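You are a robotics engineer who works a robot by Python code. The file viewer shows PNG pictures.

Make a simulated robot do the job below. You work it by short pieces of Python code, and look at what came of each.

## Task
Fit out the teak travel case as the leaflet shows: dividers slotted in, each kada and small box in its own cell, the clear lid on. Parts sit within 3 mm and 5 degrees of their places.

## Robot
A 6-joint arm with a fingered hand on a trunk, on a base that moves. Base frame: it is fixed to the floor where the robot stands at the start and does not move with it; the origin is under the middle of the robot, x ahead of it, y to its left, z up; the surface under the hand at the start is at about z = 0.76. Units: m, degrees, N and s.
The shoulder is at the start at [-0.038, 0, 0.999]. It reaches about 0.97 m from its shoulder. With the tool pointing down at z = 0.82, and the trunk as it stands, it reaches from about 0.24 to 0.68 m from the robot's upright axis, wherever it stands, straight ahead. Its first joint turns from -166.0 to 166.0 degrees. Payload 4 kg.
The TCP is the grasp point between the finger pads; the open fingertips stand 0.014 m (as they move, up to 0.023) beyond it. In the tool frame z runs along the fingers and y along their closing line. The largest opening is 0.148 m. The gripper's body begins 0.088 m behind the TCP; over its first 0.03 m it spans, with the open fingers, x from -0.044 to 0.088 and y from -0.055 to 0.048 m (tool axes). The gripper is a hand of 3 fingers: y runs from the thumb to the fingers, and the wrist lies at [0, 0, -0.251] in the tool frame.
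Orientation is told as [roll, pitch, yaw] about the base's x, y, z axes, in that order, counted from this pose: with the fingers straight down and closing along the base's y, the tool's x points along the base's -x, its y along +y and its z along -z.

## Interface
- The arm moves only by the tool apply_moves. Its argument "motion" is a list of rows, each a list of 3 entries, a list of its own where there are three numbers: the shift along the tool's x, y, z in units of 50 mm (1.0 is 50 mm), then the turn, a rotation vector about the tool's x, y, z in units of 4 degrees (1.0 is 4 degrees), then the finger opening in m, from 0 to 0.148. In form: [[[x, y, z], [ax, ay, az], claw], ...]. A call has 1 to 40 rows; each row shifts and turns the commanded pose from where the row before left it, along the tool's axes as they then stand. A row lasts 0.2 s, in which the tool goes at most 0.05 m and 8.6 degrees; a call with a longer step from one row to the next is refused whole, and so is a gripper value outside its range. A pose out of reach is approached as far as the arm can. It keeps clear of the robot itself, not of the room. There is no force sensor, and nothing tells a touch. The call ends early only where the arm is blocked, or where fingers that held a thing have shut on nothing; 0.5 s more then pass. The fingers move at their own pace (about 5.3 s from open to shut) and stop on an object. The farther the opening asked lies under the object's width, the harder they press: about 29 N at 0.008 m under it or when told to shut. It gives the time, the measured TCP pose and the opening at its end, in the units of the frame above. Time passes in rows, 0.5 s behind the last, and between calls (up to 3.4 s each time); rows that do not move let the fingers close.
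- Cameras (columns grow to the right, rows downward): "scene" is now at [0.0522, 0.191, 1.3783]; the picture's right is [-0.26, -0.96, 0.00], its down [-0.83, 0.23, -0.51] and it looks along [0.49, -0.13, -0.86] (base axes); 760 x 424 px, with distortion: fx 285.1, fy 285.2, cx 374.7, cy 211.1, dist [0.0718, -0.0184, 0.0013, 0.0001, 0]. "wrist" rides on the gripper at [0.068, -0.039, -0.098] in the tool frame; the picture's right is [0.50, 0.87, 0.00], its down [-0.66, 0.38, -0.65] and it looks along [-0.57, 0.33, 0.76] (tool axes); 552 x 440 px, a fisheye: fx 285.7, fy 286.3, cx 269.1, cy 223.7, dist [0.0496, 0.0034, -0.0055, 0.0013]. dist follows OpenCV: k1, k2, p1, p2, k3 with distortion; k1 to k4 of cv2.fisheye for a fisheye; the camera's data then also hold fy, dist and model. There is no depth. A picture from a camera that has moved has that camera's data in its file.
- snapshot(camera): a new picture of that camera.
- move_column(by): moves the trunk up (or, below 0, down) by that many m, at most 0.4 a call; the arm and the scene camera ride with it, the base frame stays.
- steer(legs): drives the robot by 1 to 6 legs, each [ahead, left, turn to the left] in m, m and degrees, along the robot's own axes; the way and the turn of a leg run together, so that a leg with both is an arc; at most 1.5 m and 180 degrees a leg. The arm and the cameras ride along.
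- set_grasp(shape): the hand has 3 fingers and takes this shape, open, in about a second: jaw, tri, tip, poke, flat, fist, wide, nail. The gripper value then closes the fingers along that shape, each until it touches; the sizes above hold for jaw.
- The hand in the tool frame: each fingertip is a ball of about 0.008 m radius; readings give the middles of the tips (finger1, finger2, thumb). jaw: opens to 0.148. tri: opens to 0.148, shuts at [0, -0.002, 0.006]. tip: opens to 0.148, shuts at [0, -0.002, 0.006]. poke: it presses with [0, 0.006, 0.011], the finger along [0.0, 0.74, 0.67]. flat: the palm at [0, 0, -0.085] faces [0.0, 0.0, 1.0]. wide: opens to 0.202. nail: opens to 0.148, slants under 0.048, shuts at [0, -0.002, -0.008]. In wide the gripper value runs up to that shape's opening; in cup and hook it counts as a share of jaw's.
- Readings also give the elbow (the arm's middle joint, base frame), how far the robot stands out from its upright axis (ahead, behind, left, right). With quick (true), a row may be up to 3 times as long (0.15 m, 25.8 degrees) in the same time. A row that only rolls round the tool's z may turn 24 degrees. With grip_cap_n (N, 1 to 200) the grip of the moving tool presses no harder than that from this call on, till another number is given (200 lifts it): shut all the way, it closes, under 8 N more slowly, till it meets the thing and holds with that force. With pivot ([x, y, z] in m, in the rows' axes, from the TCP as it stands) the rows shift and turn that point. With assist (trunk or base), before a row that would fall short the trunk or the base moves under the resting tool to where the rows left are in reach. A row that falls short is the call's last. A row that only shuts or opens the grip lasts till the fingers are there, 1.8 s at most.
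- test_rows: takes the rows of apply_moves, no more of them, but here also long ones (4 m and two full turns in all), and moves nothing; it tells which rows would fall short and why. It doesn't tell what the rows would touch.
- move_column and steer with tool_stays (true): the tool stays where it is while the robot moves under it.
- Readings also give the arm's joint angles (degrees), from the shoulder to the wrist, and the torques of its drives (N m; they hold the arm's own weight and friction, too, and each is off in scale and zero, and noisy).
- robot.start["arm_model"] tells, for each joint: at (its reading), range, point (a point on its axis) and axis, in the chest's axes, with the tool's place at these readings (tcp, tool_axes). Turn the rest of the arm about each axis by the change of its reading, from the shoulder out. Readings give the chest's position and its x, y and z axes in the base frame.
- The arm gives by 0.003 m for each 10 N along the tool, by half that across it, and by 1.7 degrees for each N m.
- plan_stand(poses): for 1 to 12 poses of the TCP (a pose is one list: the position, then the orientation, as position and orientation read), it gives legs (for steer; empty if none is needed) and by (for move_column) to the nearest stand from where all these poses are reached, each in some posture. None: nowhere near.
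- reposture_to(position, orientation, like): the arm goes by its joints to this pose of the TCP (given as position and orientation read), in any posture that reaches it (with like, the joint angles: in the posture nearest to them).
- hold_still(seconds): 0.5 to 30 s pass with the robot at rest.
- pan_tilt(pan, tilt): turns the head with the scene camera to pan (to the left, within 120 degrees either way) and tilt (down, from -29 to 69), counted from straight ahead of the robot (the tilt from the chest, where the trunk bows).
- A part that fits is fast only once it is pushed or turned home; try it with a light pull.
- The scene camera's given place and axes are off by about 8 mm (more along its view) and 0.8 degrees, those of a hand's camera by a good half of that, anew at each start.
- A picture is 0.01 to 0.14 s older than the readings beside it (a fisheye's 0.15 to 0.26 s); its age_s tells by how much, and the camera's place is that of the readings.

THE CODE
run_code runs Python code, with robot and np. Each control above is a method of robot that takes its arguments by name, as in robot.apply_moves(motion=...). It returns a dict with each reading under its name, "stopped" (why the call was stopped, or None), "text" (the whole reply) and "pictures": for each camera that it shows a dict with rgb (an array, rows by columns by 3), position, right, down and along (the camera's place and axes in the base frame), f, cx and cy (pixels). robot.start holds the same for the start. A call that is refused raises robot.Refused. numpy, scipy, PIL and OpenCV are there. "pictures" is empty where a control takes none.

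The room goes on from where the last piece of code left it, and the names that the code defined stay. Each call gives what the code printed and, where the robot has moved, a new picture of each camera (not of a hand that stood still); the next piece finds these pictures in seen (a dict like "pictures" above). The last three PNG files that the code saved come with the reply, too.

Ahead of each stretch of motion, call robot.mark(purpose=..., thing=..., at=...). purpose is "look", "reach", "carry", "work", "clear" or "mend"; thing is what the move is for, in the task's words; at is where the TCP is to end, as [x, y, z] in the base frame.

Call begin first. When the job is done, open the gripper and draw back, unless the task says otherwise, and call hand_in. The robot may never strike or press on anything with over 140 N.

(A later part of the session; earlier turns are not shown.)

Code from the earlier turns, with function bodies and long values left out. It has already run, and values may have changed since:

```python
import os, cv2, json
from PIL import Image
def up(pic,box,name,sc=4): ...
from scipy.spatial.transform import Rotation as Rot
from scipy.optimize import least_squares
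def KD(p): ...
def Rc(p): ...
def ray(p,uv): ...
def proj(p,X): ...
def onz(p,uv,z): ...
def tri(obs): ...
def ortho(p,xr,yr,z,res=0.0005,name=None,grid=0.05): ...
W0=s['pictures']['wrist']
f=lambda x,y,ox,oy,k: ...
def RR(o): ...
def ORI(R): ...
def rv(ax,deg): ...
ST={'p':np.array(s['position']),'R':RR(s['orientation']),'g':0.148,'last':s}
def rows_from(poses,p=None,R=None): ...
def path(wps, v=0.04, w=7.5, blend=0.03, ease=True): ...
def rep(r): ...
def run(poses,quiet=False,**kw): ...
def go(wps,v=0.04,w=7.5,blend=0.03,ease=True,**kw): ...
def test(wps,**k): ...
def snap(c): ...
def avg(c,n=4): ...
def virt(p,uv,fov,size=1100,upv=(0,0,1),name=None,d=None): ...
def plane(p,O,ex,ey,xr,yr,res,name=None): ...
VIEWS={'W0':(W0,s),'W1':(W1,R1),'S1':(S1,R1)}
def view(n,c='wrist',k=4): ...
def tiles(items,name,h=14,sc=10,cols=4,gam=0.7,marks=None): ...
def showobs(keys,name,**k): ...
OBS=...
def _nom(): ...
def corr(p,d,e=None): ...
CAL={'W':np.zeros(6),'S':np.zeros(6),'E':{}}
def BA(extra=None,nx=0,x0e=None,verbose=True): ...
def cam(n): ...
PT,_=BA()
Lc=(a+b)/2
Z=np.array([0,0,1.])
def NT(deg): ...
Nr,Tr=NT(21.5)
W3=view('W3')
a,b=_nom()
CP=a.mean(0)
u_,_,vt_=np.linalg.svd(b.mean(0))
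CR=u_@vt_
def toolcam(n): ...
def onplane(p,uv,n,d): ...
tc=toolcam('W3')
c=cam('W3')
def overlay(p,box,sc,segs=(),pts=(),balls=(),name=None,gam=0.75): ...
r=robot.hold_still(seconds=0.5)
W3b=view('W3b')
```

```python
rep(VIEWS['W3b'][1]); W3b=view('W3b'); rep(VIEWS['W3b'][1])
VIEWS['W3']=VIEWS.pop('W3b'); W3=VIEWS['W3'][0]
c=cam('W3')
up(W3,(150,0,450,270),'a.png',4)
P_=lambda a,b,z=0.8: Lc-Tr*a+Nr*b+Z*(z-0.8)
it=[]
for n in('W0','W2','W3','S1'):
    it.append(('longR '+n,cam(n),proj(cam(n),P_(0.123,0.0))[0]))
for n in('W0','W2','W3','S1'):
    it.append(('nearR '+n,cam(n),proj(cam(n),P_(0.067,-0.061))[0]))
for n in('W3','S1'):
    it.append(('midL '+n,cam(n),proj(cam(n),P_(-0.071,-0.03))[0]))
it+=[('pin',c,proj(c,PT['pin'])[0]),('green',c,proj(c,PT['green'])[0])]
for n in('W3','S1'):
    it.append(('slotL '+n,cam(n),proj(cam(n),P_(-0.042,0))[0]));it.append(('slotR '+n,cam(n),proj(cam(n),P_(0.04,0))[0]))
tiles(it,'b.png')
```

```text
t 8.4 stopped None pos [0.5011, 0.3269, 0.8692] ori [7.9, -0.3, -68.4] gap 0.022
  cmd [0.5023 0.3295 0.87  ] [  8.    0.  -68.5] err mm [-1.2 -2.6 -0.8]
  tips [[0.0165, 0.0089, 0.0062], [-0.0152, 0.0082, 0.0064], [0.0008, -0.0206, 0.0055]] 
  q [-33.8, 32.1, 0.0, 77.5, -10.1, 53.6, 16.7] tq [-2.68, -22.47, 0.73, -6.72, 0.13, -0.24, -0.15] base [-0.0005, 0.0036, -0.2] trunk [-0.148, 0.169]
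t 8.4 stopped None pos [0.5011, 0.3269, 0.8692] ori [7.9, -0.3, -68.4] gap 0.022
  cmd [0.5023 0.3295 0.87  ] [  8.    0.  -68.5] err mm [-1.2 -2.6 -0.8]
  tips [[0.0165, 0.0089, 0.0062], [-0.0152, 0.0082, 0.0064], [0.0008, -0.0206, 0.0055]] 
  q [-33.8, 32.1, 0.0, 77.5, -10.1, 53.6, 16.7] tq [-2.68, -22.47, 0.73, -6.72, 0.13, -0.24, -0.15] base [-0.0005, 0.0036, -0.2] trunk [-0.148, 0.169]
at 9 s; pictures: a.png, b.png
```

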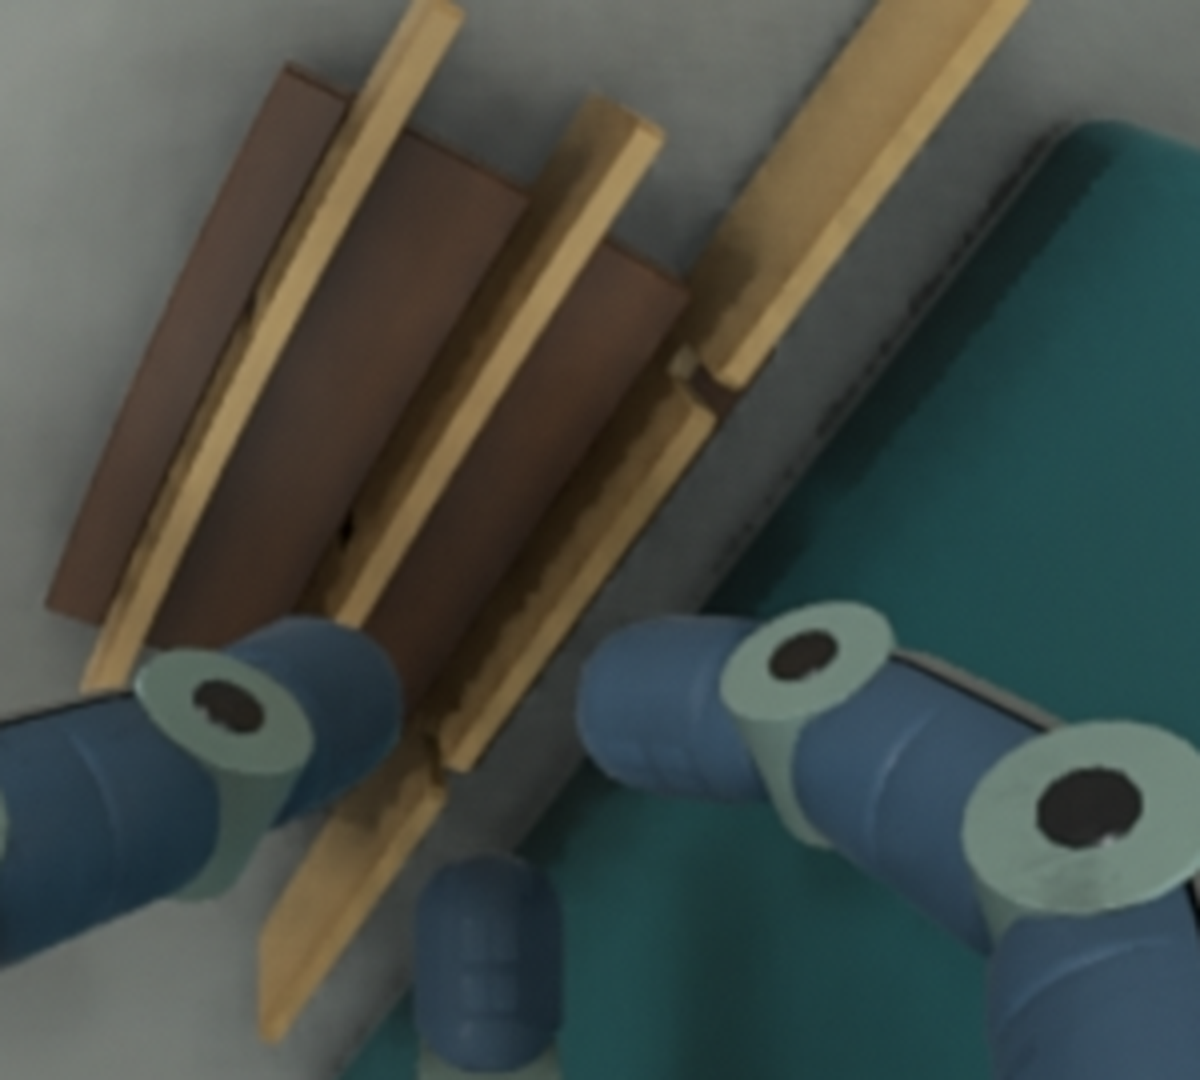

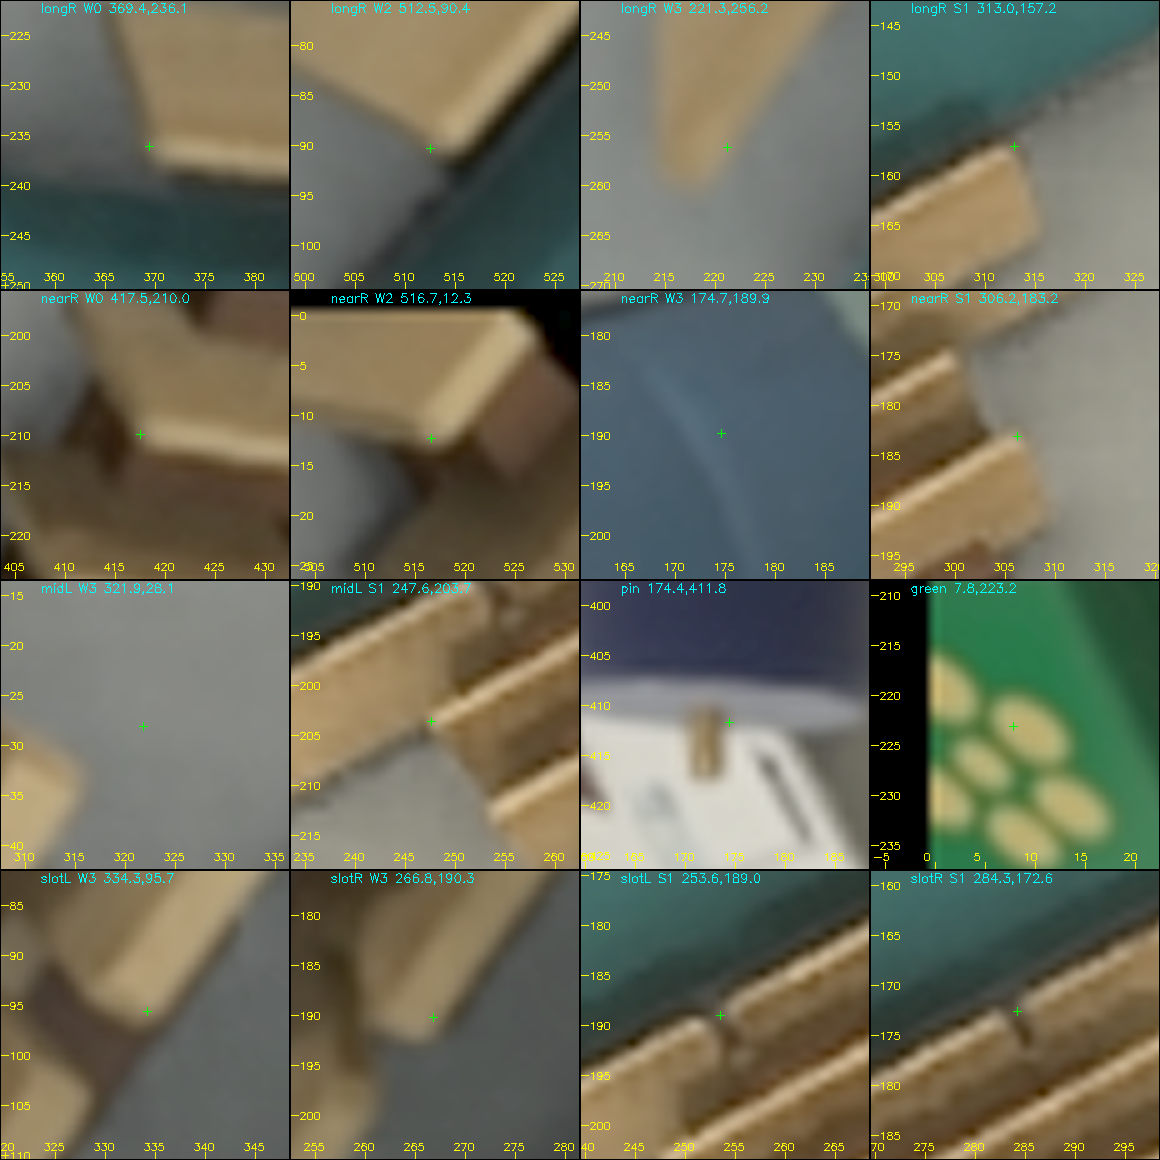

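```python
ST['last']=r; VIEWS['W3']=(W3,r)
from scipy.ndimage import map_coordinates, gaussian_filter1d
def samp(p,uv): 
    if '_f' not in p: p['_f']=p['rgb'].astype(np.float32)
    return np.stack([map_coordinates(p['_f'][...,k],[uv[...,1],uv[...,0]],order=1,mode='nearest') for k in range(3)],-1)
def edge(p,uv,nrm,h=3,sign=0):
    t=np.arange(-h-1.5,h+1.51,.25); pr=samp(p,uv[:,None,:]+nrm[:,None,:]*t[None,:,None]); g=gaussian_filter1d(pr,2.5,axis=1,order=1)*4
    m=np.linalg.norm(g,axis=2) if sign==0 else sign*g.sum(2)/1.73
    m[:,np.abs(t)>h+.01]=0; i=m.argmax(1); k=np.arange(len(i)); a,b,c=m[k,i-1],m[k,i],m[k,np.minimum(i+1,len(t)-1)]
    d=t[i]+.25*np.clip(.5*(a-c)/np.minimum(a-2*b+c,-1e-6),-.5,.5); return uv+nrm*d[:,None],np.where(np.abs(t[i])<h-.1,b,0)
ARC={'W0':[((450,116),20,140,290),((271,302),14,185,355),((93,114),20,235,395)],
     'W3':[((314,177),20,120,250),((272,231),17.5,190,350),((230,174),20,250,395)]}
TIPE={}; ims=[]
for n,L in ARC.items():
    p=VIEWS[n][0]; TIPE[n]=[]
    for c,rad,a0,a1 in L:
        t=np.radians(np.linspace(a0,a1,14)); nr=np.c_[np.cos(t),np.sin(t)]; e,m=edge(p,np.array(c)+rad*nr,nr,3.5); TIPE[n].append(e[m>2])
def tipmodel(rad): return np.array([[.866*rad,.5*rad,.006],[-.866*rad,.5*rad,.006],[0,-rad,.006]])
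CP=np.array([0.068,-0.0393,-0.0977]); CR=np.array([[.5,.866,0],[-.6552,.3783,-.6539],[-.5663,.3270,.7566]]); u_,_,vt_=np.linalg.svd(CR); CR=u_@vt_
def extra(cams,X,xe,x):
    p=dict(W0); p['position']=CP; p['right'],p['down'],p['along']=CR; p=corr(p,x[:6]); out=[]
    for n,rad in(('W0',0.0823),('W3',0.0201)):
        for E,t in zip(TIPE[n],tipmodel(rad)):
            d=t-p['position']; D=np.linalg.norm(d); out.append((np.arccos(ray(p,E)@d/D)-np.arcsin(xe[0]/D))*286/1.2)
    return out
OBS['longR']={'W0':(370.0,237.3),'W2':(513.8,90.6),'W3':(217.8,260.0),'S1':(312.8,157.4)}
OBS['nearR']={'W0':(417.3,210),'W2':(516.5,12.9),'S1':(306.4,183.3)}
OBS['midL']={'W3':(313.0,32.7),'S1':(247.6,203.8)}
OBS['pin']['W3']=(172.2,413.8); OBS['green']['W3']=(4.8,227.0)
OBS['slotL']={'W3':(329.3,99.3),'S1':(253.5,189.4)}; OBS['slotR']={'W3':(261.8,194.3),'S1':(284.2,172.9)}
OBS['knob'].pop('S1',None)
LAG={'W1':(np.array([.087,-.225,0])/.241,1),'W2':(np.array([-.1,.24,-.04])/.263,0)}
import inspect
def BA(extra=None,x0e=None,verbose=True):
    wv=sorted({v for o in OBS.values() for v in o if v[0]=='W'}); keys=[k for k in OBS if len(OBS[k])>1]
    X0=np.array([tri([(VIEWS[v][0],uv) for v,uv in OBS[k].items()])[0] for k in keys])
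    def unpack(x):
        cams={v:corr(VIEWS[v][0],x[:6],x[12+6*i:18+6*i]) for i,v in enumerate(wv)}; cams['S1']=corr(VIEWS['S1'][0],x[6:12])
        o=12+6*len(wv); return cams,dict(zip(keys,x[o:o+3*len(keys)].reshape(-1,3))),x[o+3*len(keys):]
    byv={v:[k for k in keys if v in OBS[k]] for v in wv+['S1']}; uvs={v:np.array([OBS[k][v] for k in byv[v]]) for v in byv}
    def res(x):
        cams,X,xe=unpack(x); r=[x[:3]/.003,x[3:6]/np.radians(.4),x[6:9]/.007,x[9:12]/np.radians(.7)]
        for i,v in enumerate(wv):
            e=x[12+6*i:15+6*i].copy(); w=x[15+6*i:18+6*i].copy()
            if v in LAG:
                d=LAG[v][0]; e=e-d*(e@d)*.9
                if LAG[v][1]: w[2]*=.1
                w*=.5
            r+=[e/.0004,w/np.radians(.08)]
        for v in byv: r.append(((proj(cams[v],[X[k] for k in byv[v]])-uvs[v])/.35).ravel())
        z=np.array([X[k][2] for k in('FL','NL','NR','FR')]); r.append((z-z.mean())/.0001); r.append((X['FL']+X['NR']-X['NL']-X['FR'])/.0001)
        r.append([(np.linalg.norm(X['FL']-X['NR'])-np.linalg.norm(X['NL']-X['FR']))/.0001])
        if extra: r+=extra(cams,X,xe,x)
        return np.concatenate(r)
    x0=np.r_[np.zeros(12+6*len(wv)),X0.ravel(),[] if x0e is None else x0e]
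    o=least_squares(res,x0,x_scale=.001,loss='soft_l1',f_scale=2.); cams,X,xe=unpack(o.x); sd=np.sqrt(np.diag(np.linalg.inv(o.jac.T@o.jac)))
    CAL['W']=o.x[:6]; CAL['S']=o.x[6:12]; CAL['E']={v:o.x[12+6*i:18+6*i] for i,v in enumerate(wv)}
    print('cost',o.cost,'n',len(o.fun)-len(x0)); u=np.r_[[1000]*3,[57.3]*3]
    print('W',o.x[:6]*u,'sd',sd[:6]*u); print('S',o.x[6:12]*u,'sd',sd[6:12]*u)
    for v in wv: print(' ',v,np.round(CAL['E'][v]*u,2))
    if verbose:
        for i,k in enumerate(keys): print(k,X[k],np.round(sd[12+6*len(wv)+3*i:][:3]*1000,1),{v:np.round(proj(cams[v],X[k])[0]-uv,1).tolist() for v,uv in OBS[k].items()})
    d=X['FL']-X['NL']; print('case W',np.linalg.norm(d),'L',np.linalg.norm(X['NL']-X['NR']),'yaw',np.degrees(np.arctan2(d[1],d[0])),'c',(X['FL']+X['NR'])/2,'xe',xe)
    return X,xe
PT,_=BA(verbose=False); PT,xe=BA(extra,[0.0085])
ims=[]
for n,rad in(('W0',0.0823),('W3',0.0201)):
    tc=toolcam(n); row=[]
    for t in tipmodel(rad):
        u,v=proj(tc,t)[0].round().astype(int); row.append(overlay(tc,(u-35,v-35,u+35,v+35),5,balls=[(t,xe[0])]))
    ims.append(np.hstack(row))
Image.fromarray(np.vstack(ims)).save('a.png')
```

```text
cost 12.035407444146161 n 51
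W [-0.6011  3.5378  2.2831  0.2805  0.0458  0.061 ] sd [0.9119 2.53   2.5049 0.1333 0.1311 0.1189]
S [-3.7605  0.3437  8.0757  0.5851  0.4213 -0.4347] sd [3.0995 3.3446 3.5237 0.2289 0.213  0.1422]
  W0 [-0.01  0.07  0.29 -0.   -0.04 -0.  ]
  W1 [ 0.47 -0.83 -0.25  0.03  0.01  0.24]
  W2 [ 0.65 -2.32  0.42 -0.08  0.    0.01]
  W3 [ 0.11 -0.   -0.07  0.04  0.    0.01]
case W 0.15460513389535138 L 0.2628271015882252 yaw 23.390995882749724 c [ 0.5132 -0.0861  0.811 ] xe []
cost 29.457124067441843 n 131
W [-0.8061  3.1619  6.7654  0.134   0.1231  0.0712] sd [0.2669 0.2951 0.2932 0.1107 0.1055 0.0816]
S [-4.407  -0.1815 13.8193  0.6234  0.3582 -0.4588] sd [2.8105 2.856  1.774  0.2236 0.21   0.1177]
  W0 [-0.18 -0.11  0.28 -0.01 -0.   -0.04]
  W1 [-0.05  0.88 -0.33  0.04 -0.06  0.29]
  W2 [ 0.33 -0.97  0.22 -0.12 -0.13  0.03]
  W3 [-0.02  0.02  0.    0.01 -0.   -0.01]
FL [0.5331 0.0647 0.8079] [0.7 0.7 1.1] {'W0': [-0.4, 0.0], 'W2': [0.2, 0.1], 'S1': [-0.0, 0.0]}
NL [0.3917 0.0035 0.808 ] [0.5 0.7 1.1] {'W2': [-0.2, -0.4], 'S1': [0.2, 0.1]}
NR [ 0.4955 -0.237   0.808 ] [0.7 1.1 1.1] {'W0': [0.0, -0.1], 'W1': [0.4, 0.2], 'W2': [0.2, -0.2], 'S1': [-0.0, -0.1]}
FR [ 0.637  -0.1759  0.808 ] [1.  1.  1.1] {'W1': [-0.2, -0.3], 'W2': [-0.1, 0.5], 'S1': [0.0, -0.1]}
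grey [0.495  0.1469 0.78  ] [0.8 0.9 1.6] {'W0': [0.2, 0.1], 'W2': [-0.1, 0.2], 'S1': [0.0, 0.3]}
green [0.4038 0.0945 0.7887] [0.5 0.7 0.7] {'W0': [0.1, -0.1], 'S1': [-0.1, -0.0], 'W3': [0.1, 0.1]}
hole [ 0.6975 -0.2907  0.7963] [1.6 1.5 1.7] {'W0': [-0.1, -0.2], 'W1': [0.2, 0.1], 'W2': [0.1, -0.1], 'S1': [0.0, -0.0]}
knob [ 0.7086 -0.5147  0.7808] [3.  4.5 3.4] {'W1': [-0.1, -0.0], 'W2': [0.1, 0.1]}
pin [ 0.7032 -0.0185  0.8905] [1.  0.7 0.8] {'W0': [0.1, 0.4], 'W1': [-0.2, 0.0], 'W2': [0.0, 0.1], 'S1': [-0.1, 0.4], 'W3': [-0.1, -0.0]}
leaf [ 0.7669 -0.1797  0.7626] [2.4 1.2 2.5] {'W1': [-0.0, -0.0], 'S1': [-0.0, -0.0]}
longR [0.5739 0.2226 0.7992] [0.6 0.6 0.8] {'W0': [0.0, -0.1], 'W2': [-0.1, -0.0], 'W3': [-0.0, 0.0], 'S1': [-0.3, -0.2]}
nearR [0.4974 0.2504 0.7984] [0.8 1.1 1.4] {'W0': [0.0, 0.1], 'W2': [-0.1, -0.0], 'S1': [-0.1, -0.0]}
midL [0.4749 0.3882 0.8001] [0.9 0.6 2.8] {'W3': [0.0, -0.1], 'S1': [0.2, -0.1]}
slotL [0.5153 0.3744 0.7959] [1.8 0.6 3.4] {'W3': [0.0, -0.0], 'S1': [0.0, -0.0]}
slotR [0.5439 0.2982 0.7981] [1.3 0.8 1.8] {'W3': [-0.0, -0.0], 'S1': [-0.0, -0.1]}
case W 0.1540917344788388 L 0.26203527623409467 yaw 23.363687866932693 c [ 0.5143 -0.0862  0.808 ] xe [0.0087]
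at 9 s; pictures: a.png
```

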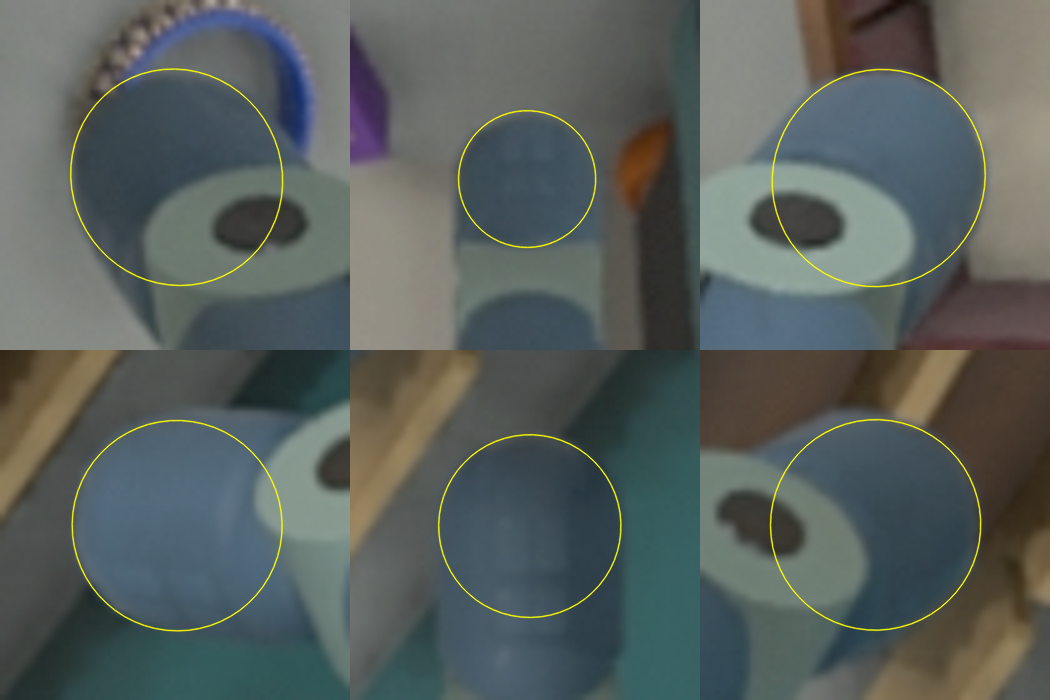

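```python
c=cam('W3'); S=cam('S1'); Lc=np.array([0.5296,0.3363,0.799])
def nt(X,O=None,n=None,t=None):
    O=Lc if O is None else O; n=Nr if n is None else n; t=Tr if t is None else t
    X=np.array(X).reshape(-1,3); return np.c_[(X-O)@n,(X-O)@t,X[:,2]]
def segedge(p,A,B,k=12,h=2.5,sign=0):
    X=np.linspace(A,B,k); uv=proj(p,X); d=proj(p,X+(np.array(B)-A)*1e-3)-uv; d/=np.linalg.norm(d,axis=1)[:,None]; nr=np.c_[-d[:,1],d[:,0]]
    e,m=edge(p,uv,nr,h,sign); return e,m
im=plane(c,Lc,-Tr,Nr,(-0.14,0.14),(-0.09,0.07),0.00025,'a.png')
g=im.astype(float).sum(2)
for t0,t1 in((170,270),(290,360),(420,520),(540,640),(760,800),(880,1000)):
    pr=gaussian_filter1d(g[:,t0:t1].mean(1),1.5,order=1); i=[k for k in range(180,620) if abs(pr[k])>4 and abs(pr[k])>=abs(pr[k-1]) and abs(pr[k])>abs(pr[k+1])]
    print('t',round(140-(t0+t1)/2*.25,1),[(round(70-k*.25,2),int(pr[k])) for k in i])
print('cam',nt(c['position']))
# suitcase: right upright edge and left upright edge rays
for nme,p,uvs in(('W3 R',c,[(227.5,285),(229,400)]),('W3 L',c,[(440,34),(540,76)]),('W0',cam('W0'),[(330,237),(440,249)]),('W2',cam('W2'),[(480,133),(545,62)])):
    print(nme,nt(p['position']),nt(onz(p,uvs,0.759)))
print('S',nt(S['position']),nt(onz(S,[(230,200.5),(322,149.5),(200,181),(160,138),(327,130),(317,75)],0.759)))
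tc=toolcam('W3')
print('hubs now',onplane(tc,[(206.7,176.2),(118.5,200)],np.array([1.,0,0]),0.0095))
print('hubs earlier',onplane(tc,[(214.2,181.5),(124.7,201.2)],np.array([1.,0,0]),0.0095),onplane(tc,[(240,181.3),(230.5,174)],np.array([1.,0,0]),0.0))
plane(tc,[0,0,0],[0,1,0],[0,0,-1],(-0.08,0.02),(-0.03,0.08),0.000125,'b.png');
up(W0,(280,200,480,440),'c.png',4)
```

```text
t 85.0 [(18.75, 9), (17.25, -5), (15.5, 9), (1.25, 30), (-3.0, -13), (-16.25, -15), (-18.0, 10)]
t 58.8 [(18.75, 9), (15.75, 7), (1.25, 29), (-3.0, -20), (-7.75, -8), (-29.75, 33), (-33.75, -29), (-36.75, -8), (-60.5, 34), (-64.5, -12), (-67.25, -25)]
t 22.5 [(18.75, 9), (2.5, -8), (1.0, 24), (-3.0, -11), (-8.0, -10), (-14.0, 7), (-29.75, 38), (-34.0, -29), (-36.5, -9), (-41.0, 11), (-60.5, 46), (-64.75, -34), (-67.0, -16), (-68.25, 13), (-77.75, 16)]
t -7.5 [(2.5, -6), (1.0, 24), (-3.0, -13), (-8.0, -10), (-14.0, 4), (-29.75, 31), (-34.0, -20), (-36.75, -6), (-41.0, 8), (-60.5, 41), (-64.75, -28), (-67.25, -19), (-68.5, 8), (-77.75, 14)]
t -55.0 [(1.0, 13), (-3.5, -7), (-7.75, -6), (-16.5, -4), (-25.75, 12), (-75.75, 4)]
t -95.0 [(0.75, 8), (-70.0, 11), (-84.75, -9)]
cam [[-0.0783  0.0659  0.9579]]
W3 R [[-0.0783  0.0659  0.9579]] [[ 0.0501 -0.2123  0.759 ]
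 [ 0.3504 -0.8961  0.759 ]]
W3 L [[-0.0783  0.0659  0.9579]] [[0.0603 0.128  0.759 ]
 [0.1857 0.1882 0.759 ]]
W0 [[-0.2621 -0.3144  1.0996]] [[ 0.0441 -0.1666  0.759 ]
 [ 0.0446  0.0635  0.759 ]]
W2 [[-0.2376 -0.2238  1.0551]] [[ 0.0432 -0.1768  0.759 ]
 [ 0.0455 -0.0446  0.759 ]]
S [[-0.489   0.0388  1.3665]] [[ 0.0361  0.101   0.759 ]
 [ 0.0421 -0.169   0.759 ]
 [ 0.1376  0.137   0.759 ]
 [ 0.3465  0.1691  0.759 ]
 [ 0.0969 -0.2202  0.759 ]
 [ 0.3277 -0.3281  0.759 ]]
hubs now [[ 0.0095 -0.0303 -0.0153]
 [ 0.0095 -0.05   -0.0414]]
hubs earlier [[ 0.0095 -0.0274 -0.0164]
 [ 0.0095 -0.0485 -0.0409]] [[ 0.     -0.0153  0.006 ]
 [ 0.     -0.02    0.0081]]
at 9 s; pictures: a.png, b.png, c.png
```

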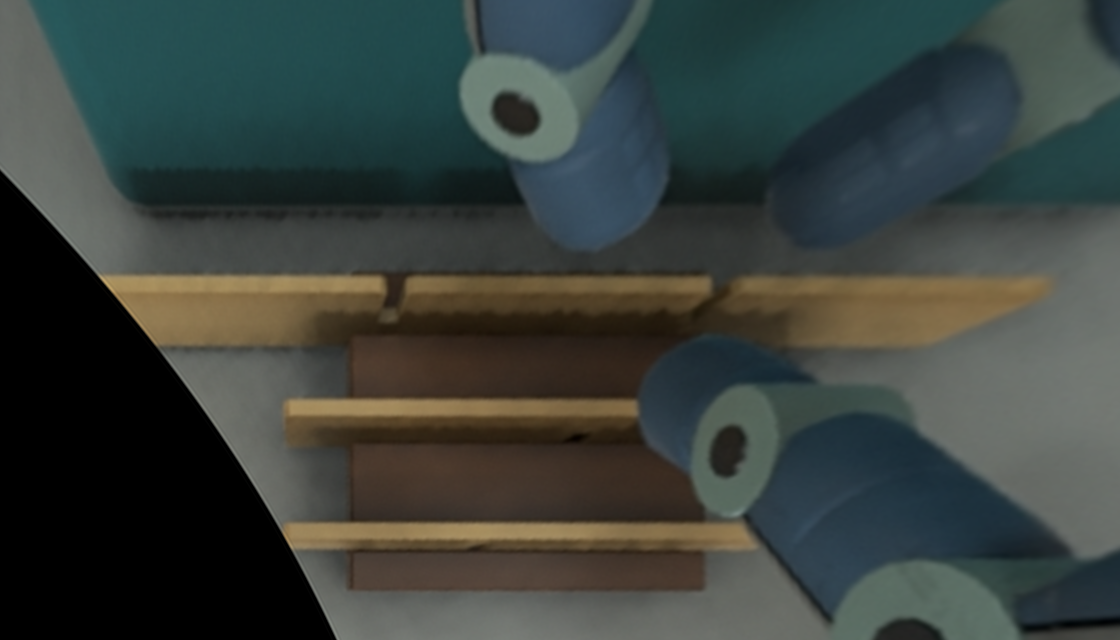

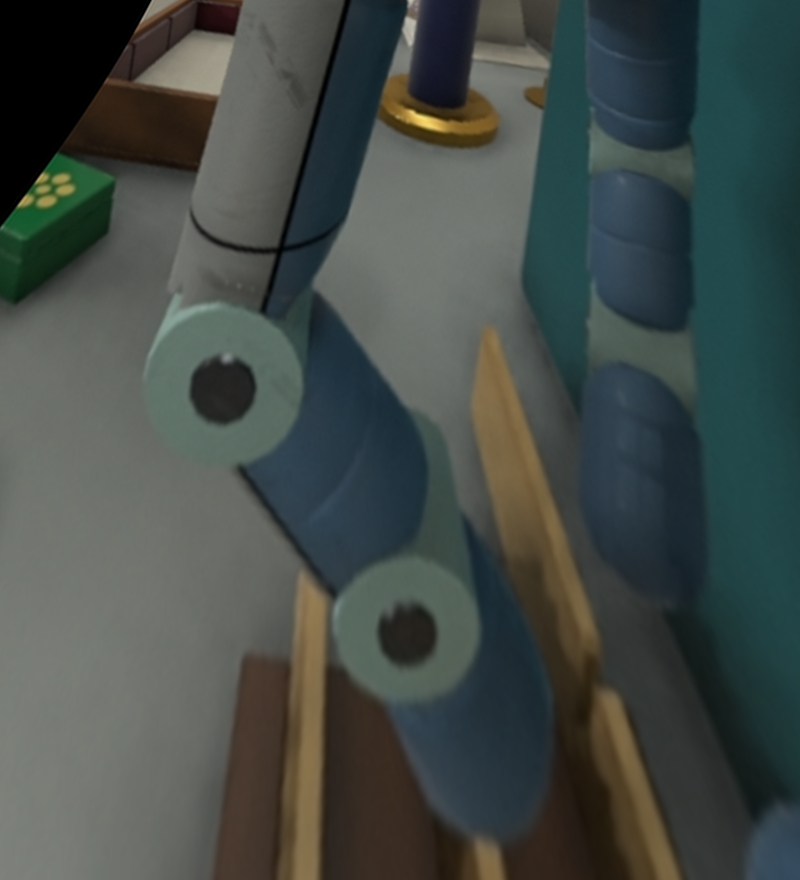

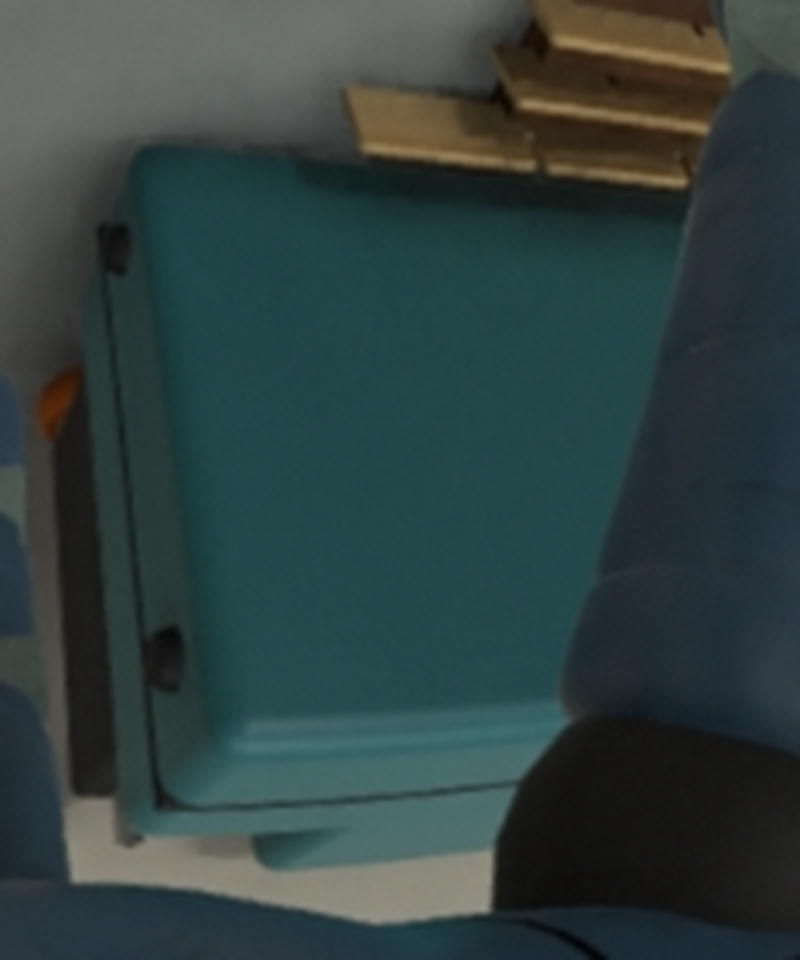

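```python
def tcp_of(p):
    R=Rc(p).T@CR; return p['position']-R@CP,R
def look(n,hold=0.5,scene=False):
    if hold: ST['last']=robot.hold_still(seconds=hold)
    p=view(n); q,R=tcp_of(p); r=ST['last']
    print(n,'tcp',q,ORI(R).round(2),'err mm',np.round((q-ST['p'])*1000,2),'rot err',np.degrees(Rot.from_matrix(R@ST['R'].T).as_rotvec()).round(2),'gap',r['finger_gap'],'tips',r['fingertips'])
    if scene: view('S'+n[1:],'scene')
    return cam(n)
Rg=RR([10,0,-68.6])
G=lambda n,z: np.r_[(Lc+Nr*n)[:2],z]
robot.mark(purpose='reach',thing='long divider',at=G(0.0015,0.7995).tolist())
r=go([(G(-0.002,0.842),Rg,0.018),(G(0.002,0.823),Rg,0.018)],v=0.016)
c=look('W4'); q,R=tcp_of(VIEWS['W4'][0]); print(nt(q), nt(q+tipmodel(0.017)@R.T))
up(c,(120,0,420,290),'a.png',4)
im=plane(c,Lc,-Tr,Nr,(-0.14,0.14),(-0.09,0.07),0.00025,'b.png')
def prof(im,cols,top=70,lo=180,hi=620,thr=4):
    g=im.astype(float).sum(2)
    for t0,t1 in cols:
        pr=gaussian_filter1d(g[:,t0:t1].mean(1),1.5,order=1); i=[k for k in range(lo,hi) if abs(pr[k])>thr and abs(pr[k])>=abs(pr[k-1]) and abs(pr[k])>abs(pr[k+1])]
        print('cols',t0,t1,[(round(top-k*.25,2),int(pr[k])) for k in i])
prof(im,((300,360),(420,480),(880,1000)))
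```

```text
t 10.5 stopped None pos [0.5315, 0.3366, 0.8217] ori [9.7, 0.0, -68.3] gap 0.0181
  cmd [0.5315 0.337  0.823 ] [ 10.    0.  -68.6] err mm [ 0.  -0.4 -1.3]
  tips [[0.014, 0.0084, 0.005], [-0.0142, 0.0078, 0.0058], [0.0007, -0.0173, 0.0064]] 
  q [-32.4, 38.6, 0.0, 73.5, -10.2, 49.0, 15.8] tq [-2.36, -24.04, 1.23, -7.16, 0.08, -0.29, -0.15] base [-0.0005, 0.0036, -0.2] trunk [-0.148, 0.169]
W4 tcp [0.5305 0.3377 0.8239] [  9.75   0.03 -68.34] err mm [-1.    0.62  0.93] rot err [-0.06  0.24  0.26] gap 0.0182 tips [[0.0142, 0.0081, 0.0056], [-0.0142, 0.0078, 0.0058], [0.0007, -0.0173, 0.0064]]
[[0.0013 0.0009 0.8239]] [[ 0.0106  0.0157  0.8195]
 [ 0.0107 -0.0137  0.8194]
 [-0.0144  0.0009  0.8151]]
cols 300 360 [(19.25, 10), (18.0, -6), (16.5, 9), (2.0, 34), (-2.0, -22), (-6.75, -11), (-15.25, 5), (-29.25, 37), (-33.5, -25), (-35.0, -13), (-58.5, 4), (-60.75, 12), (-64.75, -8)]
cols 420 480 [(19.5, 6), (18.0, -4), (2.0, 39), (-2.25, -22), (-6.75, -13), (-12.0, 6), (-29.25, 41), (-33.5, -25), (-35.0, -12), (-38.0, 16), (-55.75, -4), (-57.75, -16), (-59.0, 7), (-60.75, 69), (-65.0, -51), (-73.25, 24)]
cols 880 1000 [(19.75, 5), (16.0, 4), (1.5, 4), (-28.0, -6), (-30.75, -6), (-33.25, -5), (-35.0, -4), (-46.25, -12), (-48.5, 20), (-79.0, -14)]
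at 11 s; pictures: scene, wrist, a.png, b.png
```

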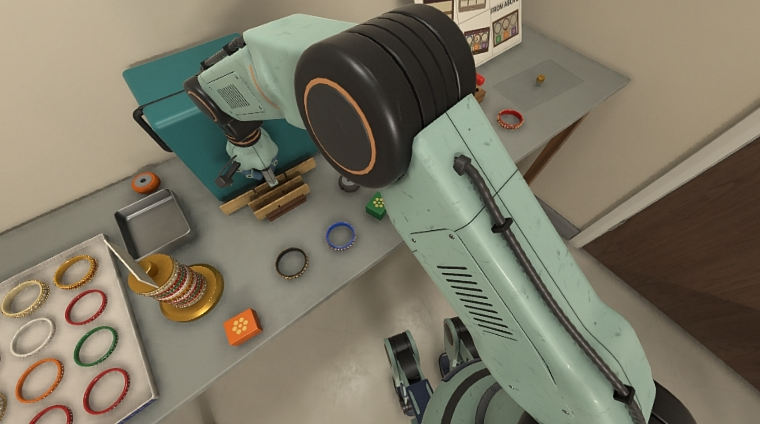

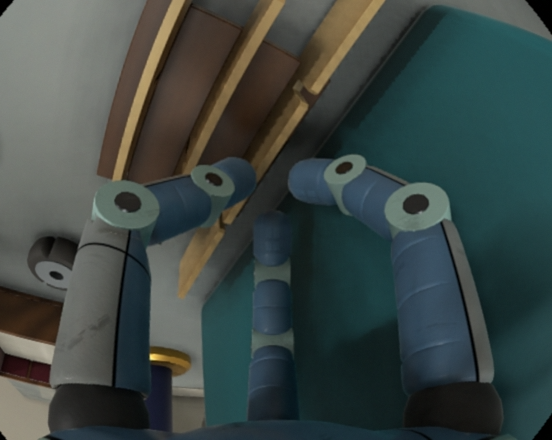

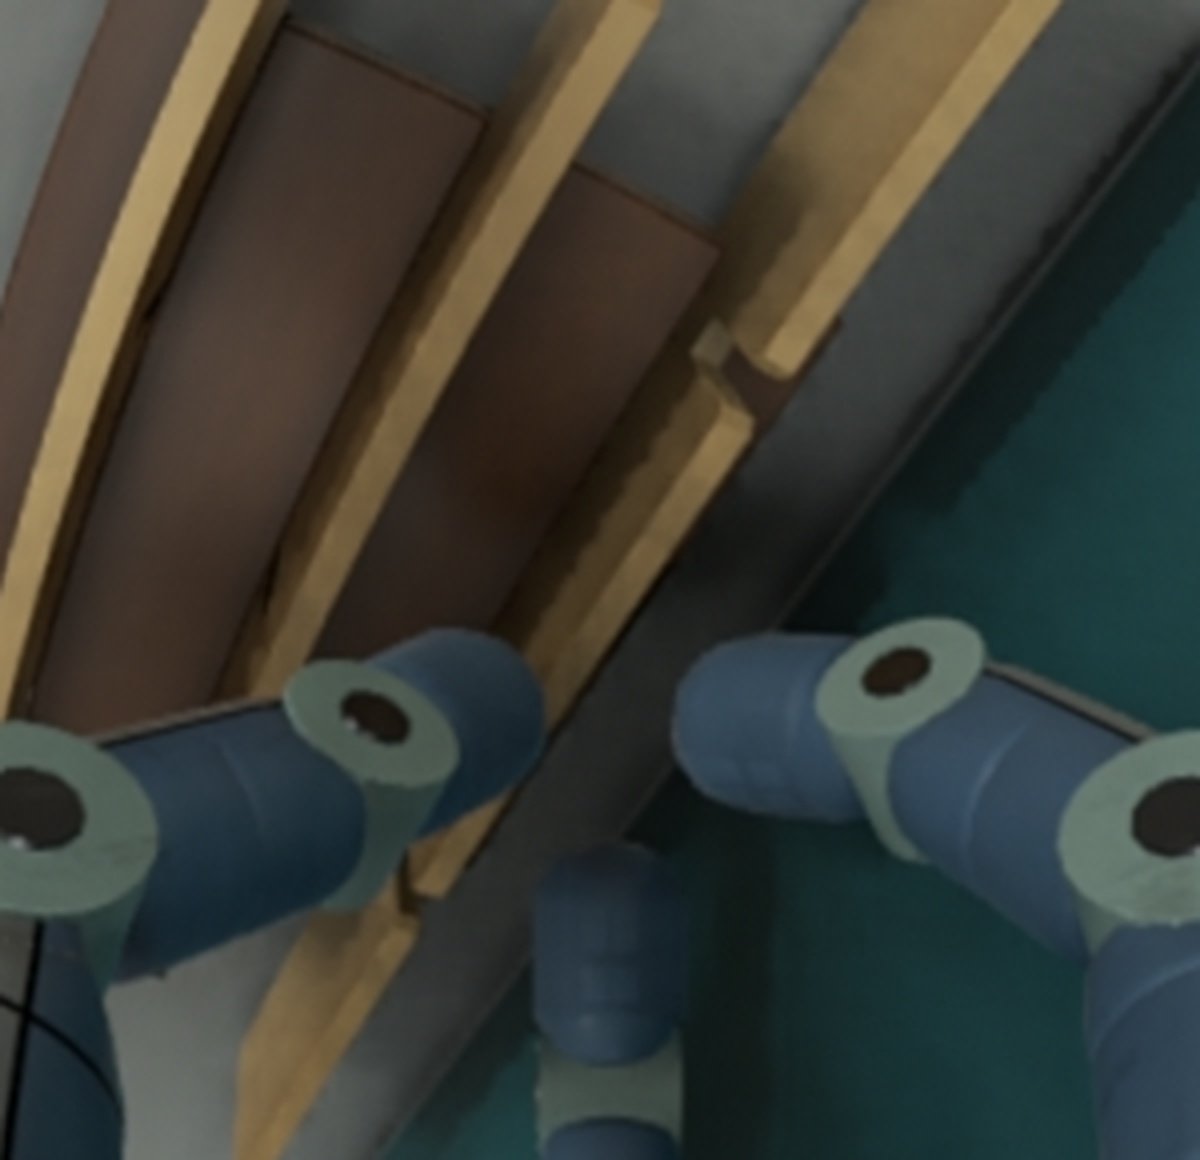

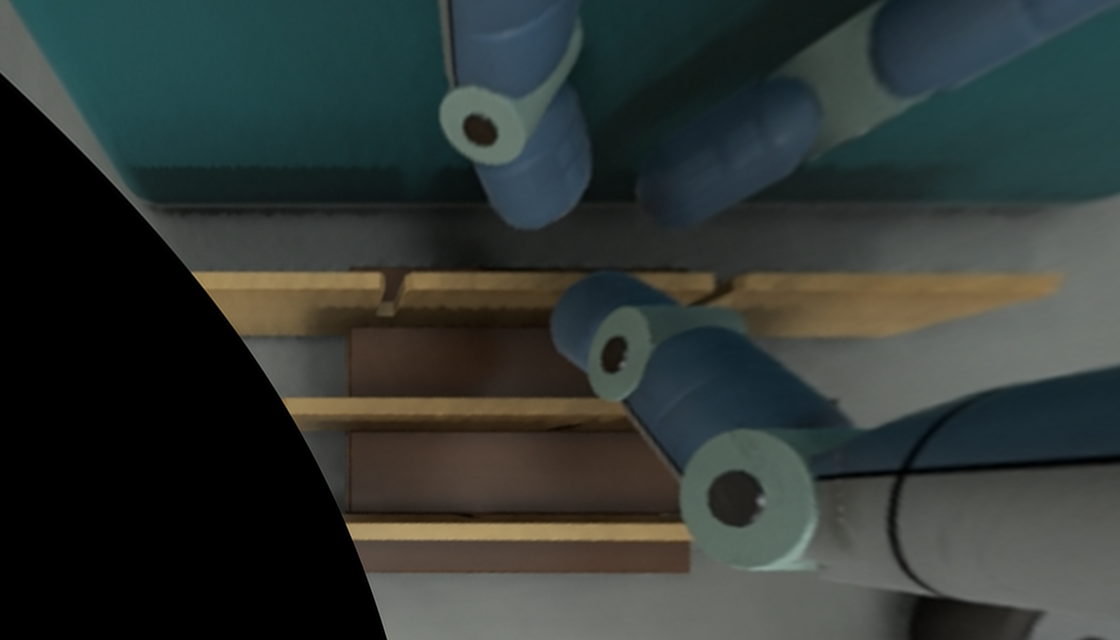

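```python
ps=path([(G(0.003,0.8015),Rg,0.018)],v=0.008)+[(G(0.0023,0.8008),Rg,0.0),(G(0.0019,0.8003),Rg,0.0)]+[(G(0.0019,0.8003),Rg,0.0)]*3
r=run(ps,grip_cap_n=8)
c=look('W5',0); q,R=tcp_of(VIEWS['W5'][0]); print(nt(q),nt(r['position']))
up(c,(120,0,420,290),'a.png',4)
im=plane(c,Lc,-Tr,Nr,(-0.14,0.14),(-0.09,0.07),0.00025,'b.png'); prof(im,((330,370),(420,470)))
```

```text
t 14.1 stopped None pos [0.5313, 0.3364, 0.8023] ori [9.7, 0.0, -68.3] gap 0.0036
  cmd [0.5314 0.337  0.8003] [ 10.    0.  -68.6] err mm [-0.1 -0.6  2. ]
  tips [[0.0062, 0.0038, 0.006], [-0.0068, 0.0032, 0.0054], [-0.0006, -0.0129, 0.006]] 
  q [-32.2, 40.4, 0.0, 74.1, -10.4, 46.7, 16.1] tq [-2.86, -23.72, 1.01, -7.45, 0.05, -0.4, -0.12] base [-0.0005, 0.0036, -0.2] trunk [-0.148, 0.169]
W5 tcp [0.5304 0.3372 0.8016] [  9.71  -0.02 -68.29] err mm [-0.99  0.22  1.26] rot err [-0.13  0.26  0.31] gap 0.0036 tips [[0.0062, 0.0038, 0.006], [-0.0068, 0.0032, 0.0054], [-0.0006, -0.0129, 0.006]]
[[0.0011 0.0006 0.8016]] [[ 0.0016 -0.0005  0.8023]]
cols 330 370 [(15.5, 8), (14.0, -7), (12.0, 12), (2.75, 33), (-1.5, -21), (-7.25, -15), (-13.5, 6), (-16.5, 5), (-29.5, 43), (-33.75, -24), (-35.75, -18), (-39.0, 5), (-56.25, -4), (-57.5, -7), (-58.5, 8), (-61.0, 36), (-65.25, -29)]
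cols 420 470 [(21.0, 6), (2.75, 41), (-1.5, -19), (-7.25, -13), (-13.5, 6), (-29.5, 46), (-33.75, -19), (-35.75, -16), (-38.75, 13), (-56.25, -4), (-57.75, -15), (-59.0, 8), (-61.0, 67), (-65.25, -52), (-72.75, 24)]
at 14 s; pictures: scene, wrist, a.png, b.png
```

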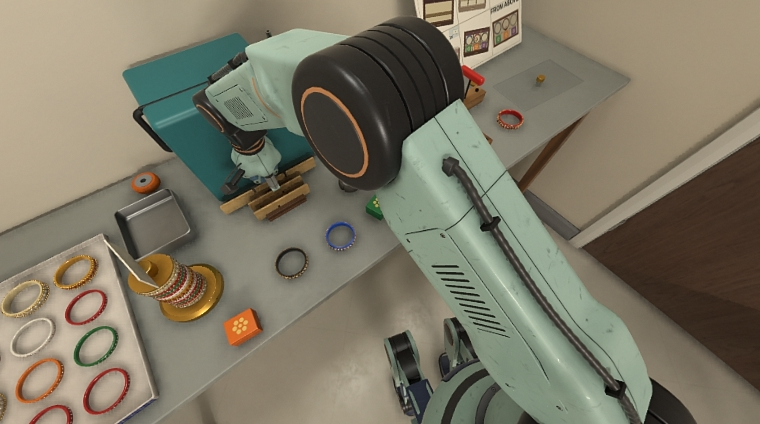

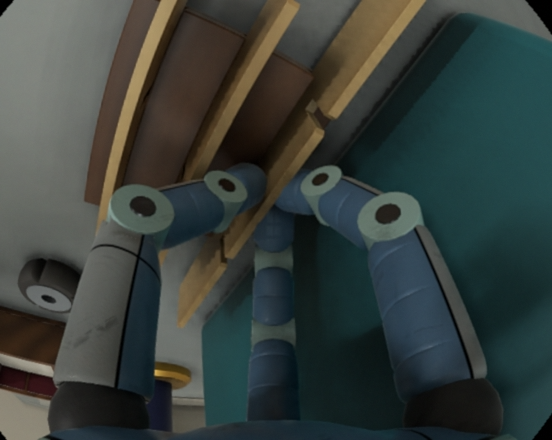

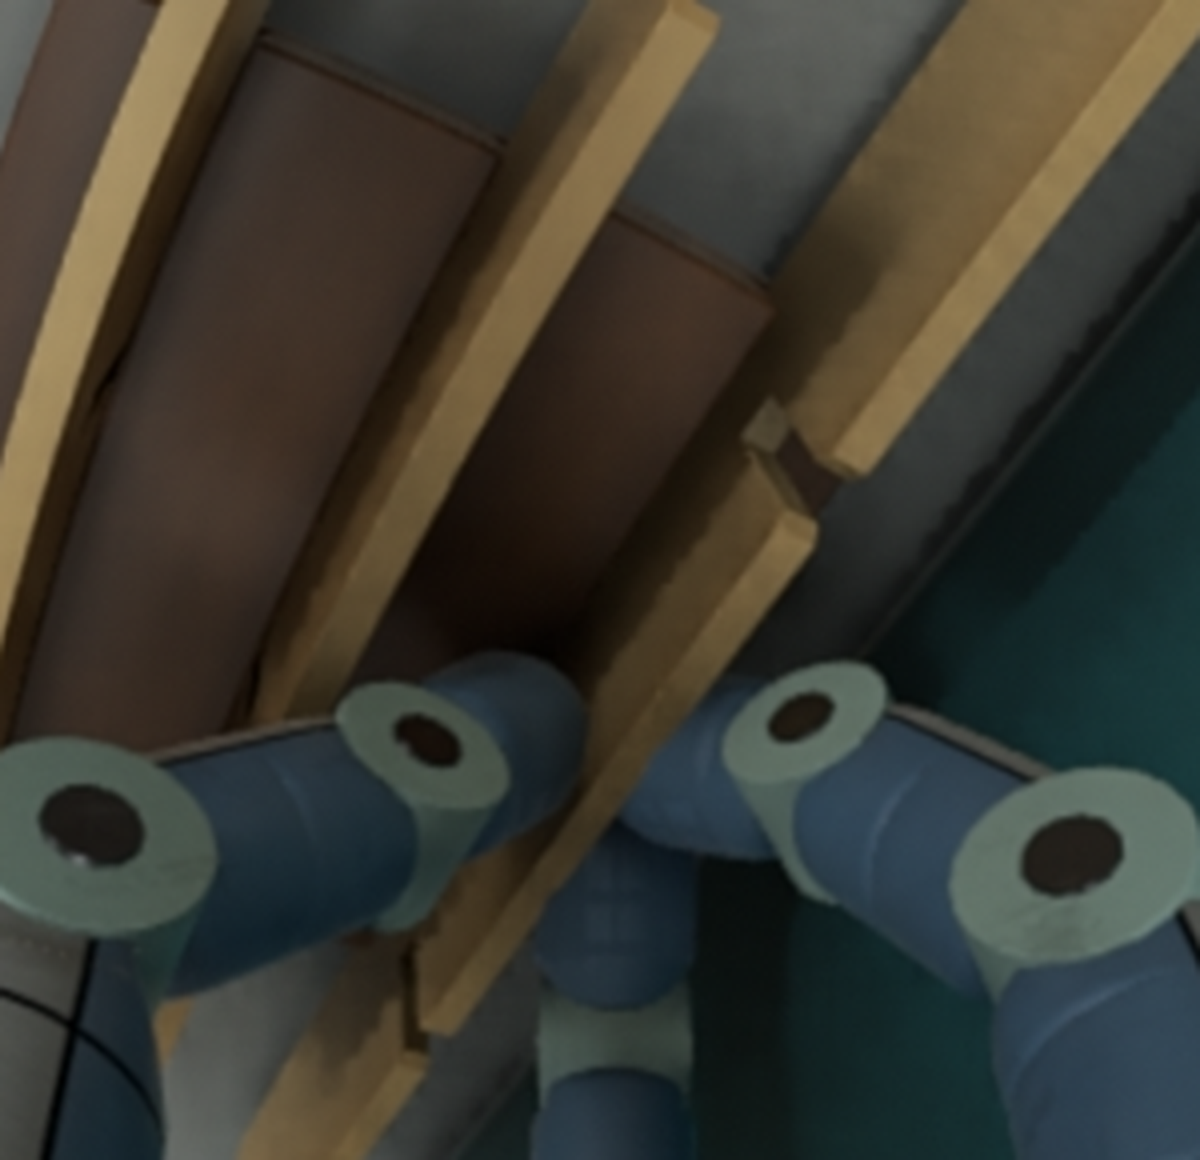

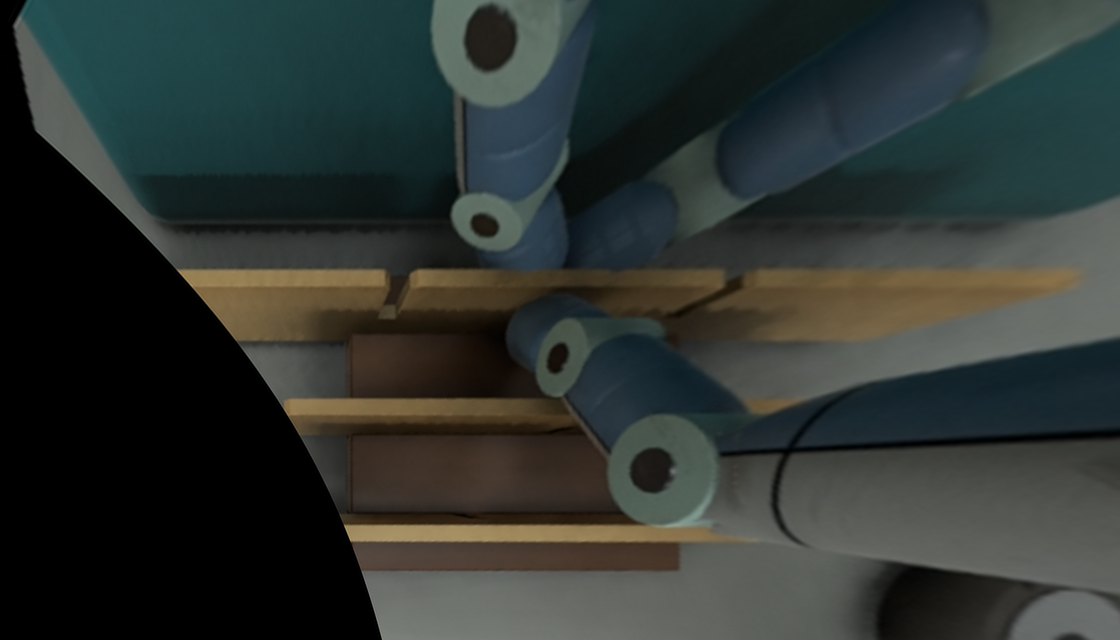

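```python
Cc=(PT['FL']+PT['NR'])/2; Nc,Tc=NT(23.36)
robot.mark(purpose='carry',thing='long divider',at=[float(k) for k in np.r_[(Cc-0.008*Nc)[:2],0.805]])
r=go([(G(0.0019,0.826),Rg,0.0),(G(-0.002,0.852),Rg,0.0),(G(-0.025,0.875),RR([7,0,-68.3]),0.0)],v=0.013,blend=0.012)
c=look('W6',0,scene=True)
up(c,(120,0,420,330),'a.png',3); up(cam('S6'),(170,80,370,240),'b.png',5)
```

```text
t 16.2 stopped None pos [0.5063, 0.3273, 0.8758] ori [7.1, -0.2, -68.3] gap 0.0036
  cmd [0.5063 0.3271 0.875 ] [  7.   -0.  -68.3] err mm [-0.   0.2  0.8]
  tips [[0.0062, 0.0038, 0.006], [-0.0068, 0.0032, 0.0054], [-0.0006, -0.0129, 0.006]] 
  q [-33.3, 32.8, 0.0, 75.2, -9.2, 56.0, 15.3] tq [-2.57, -21.76, 1.05, -7.71, 0.09, -0.16, -0.12] base [-0.0005, 0.0036, -0.2] trunk [-0.148, 0.169]
W6 tcp [0.5075 0.3261 0.8745] [  6.93  -0.15 -68.23] err mm [ 1.15 -1.07 -0.47] rot err [-0.17  0.01  0.07] gap 0.0036 tips [[0.0062, 0.0038, 0.006], [-0.0068, 0.0032, 0.0054], [-0.0006, -0.0129, 0.006]]
at 16 s; pictures: scene, wrist, a.png, b.png
```

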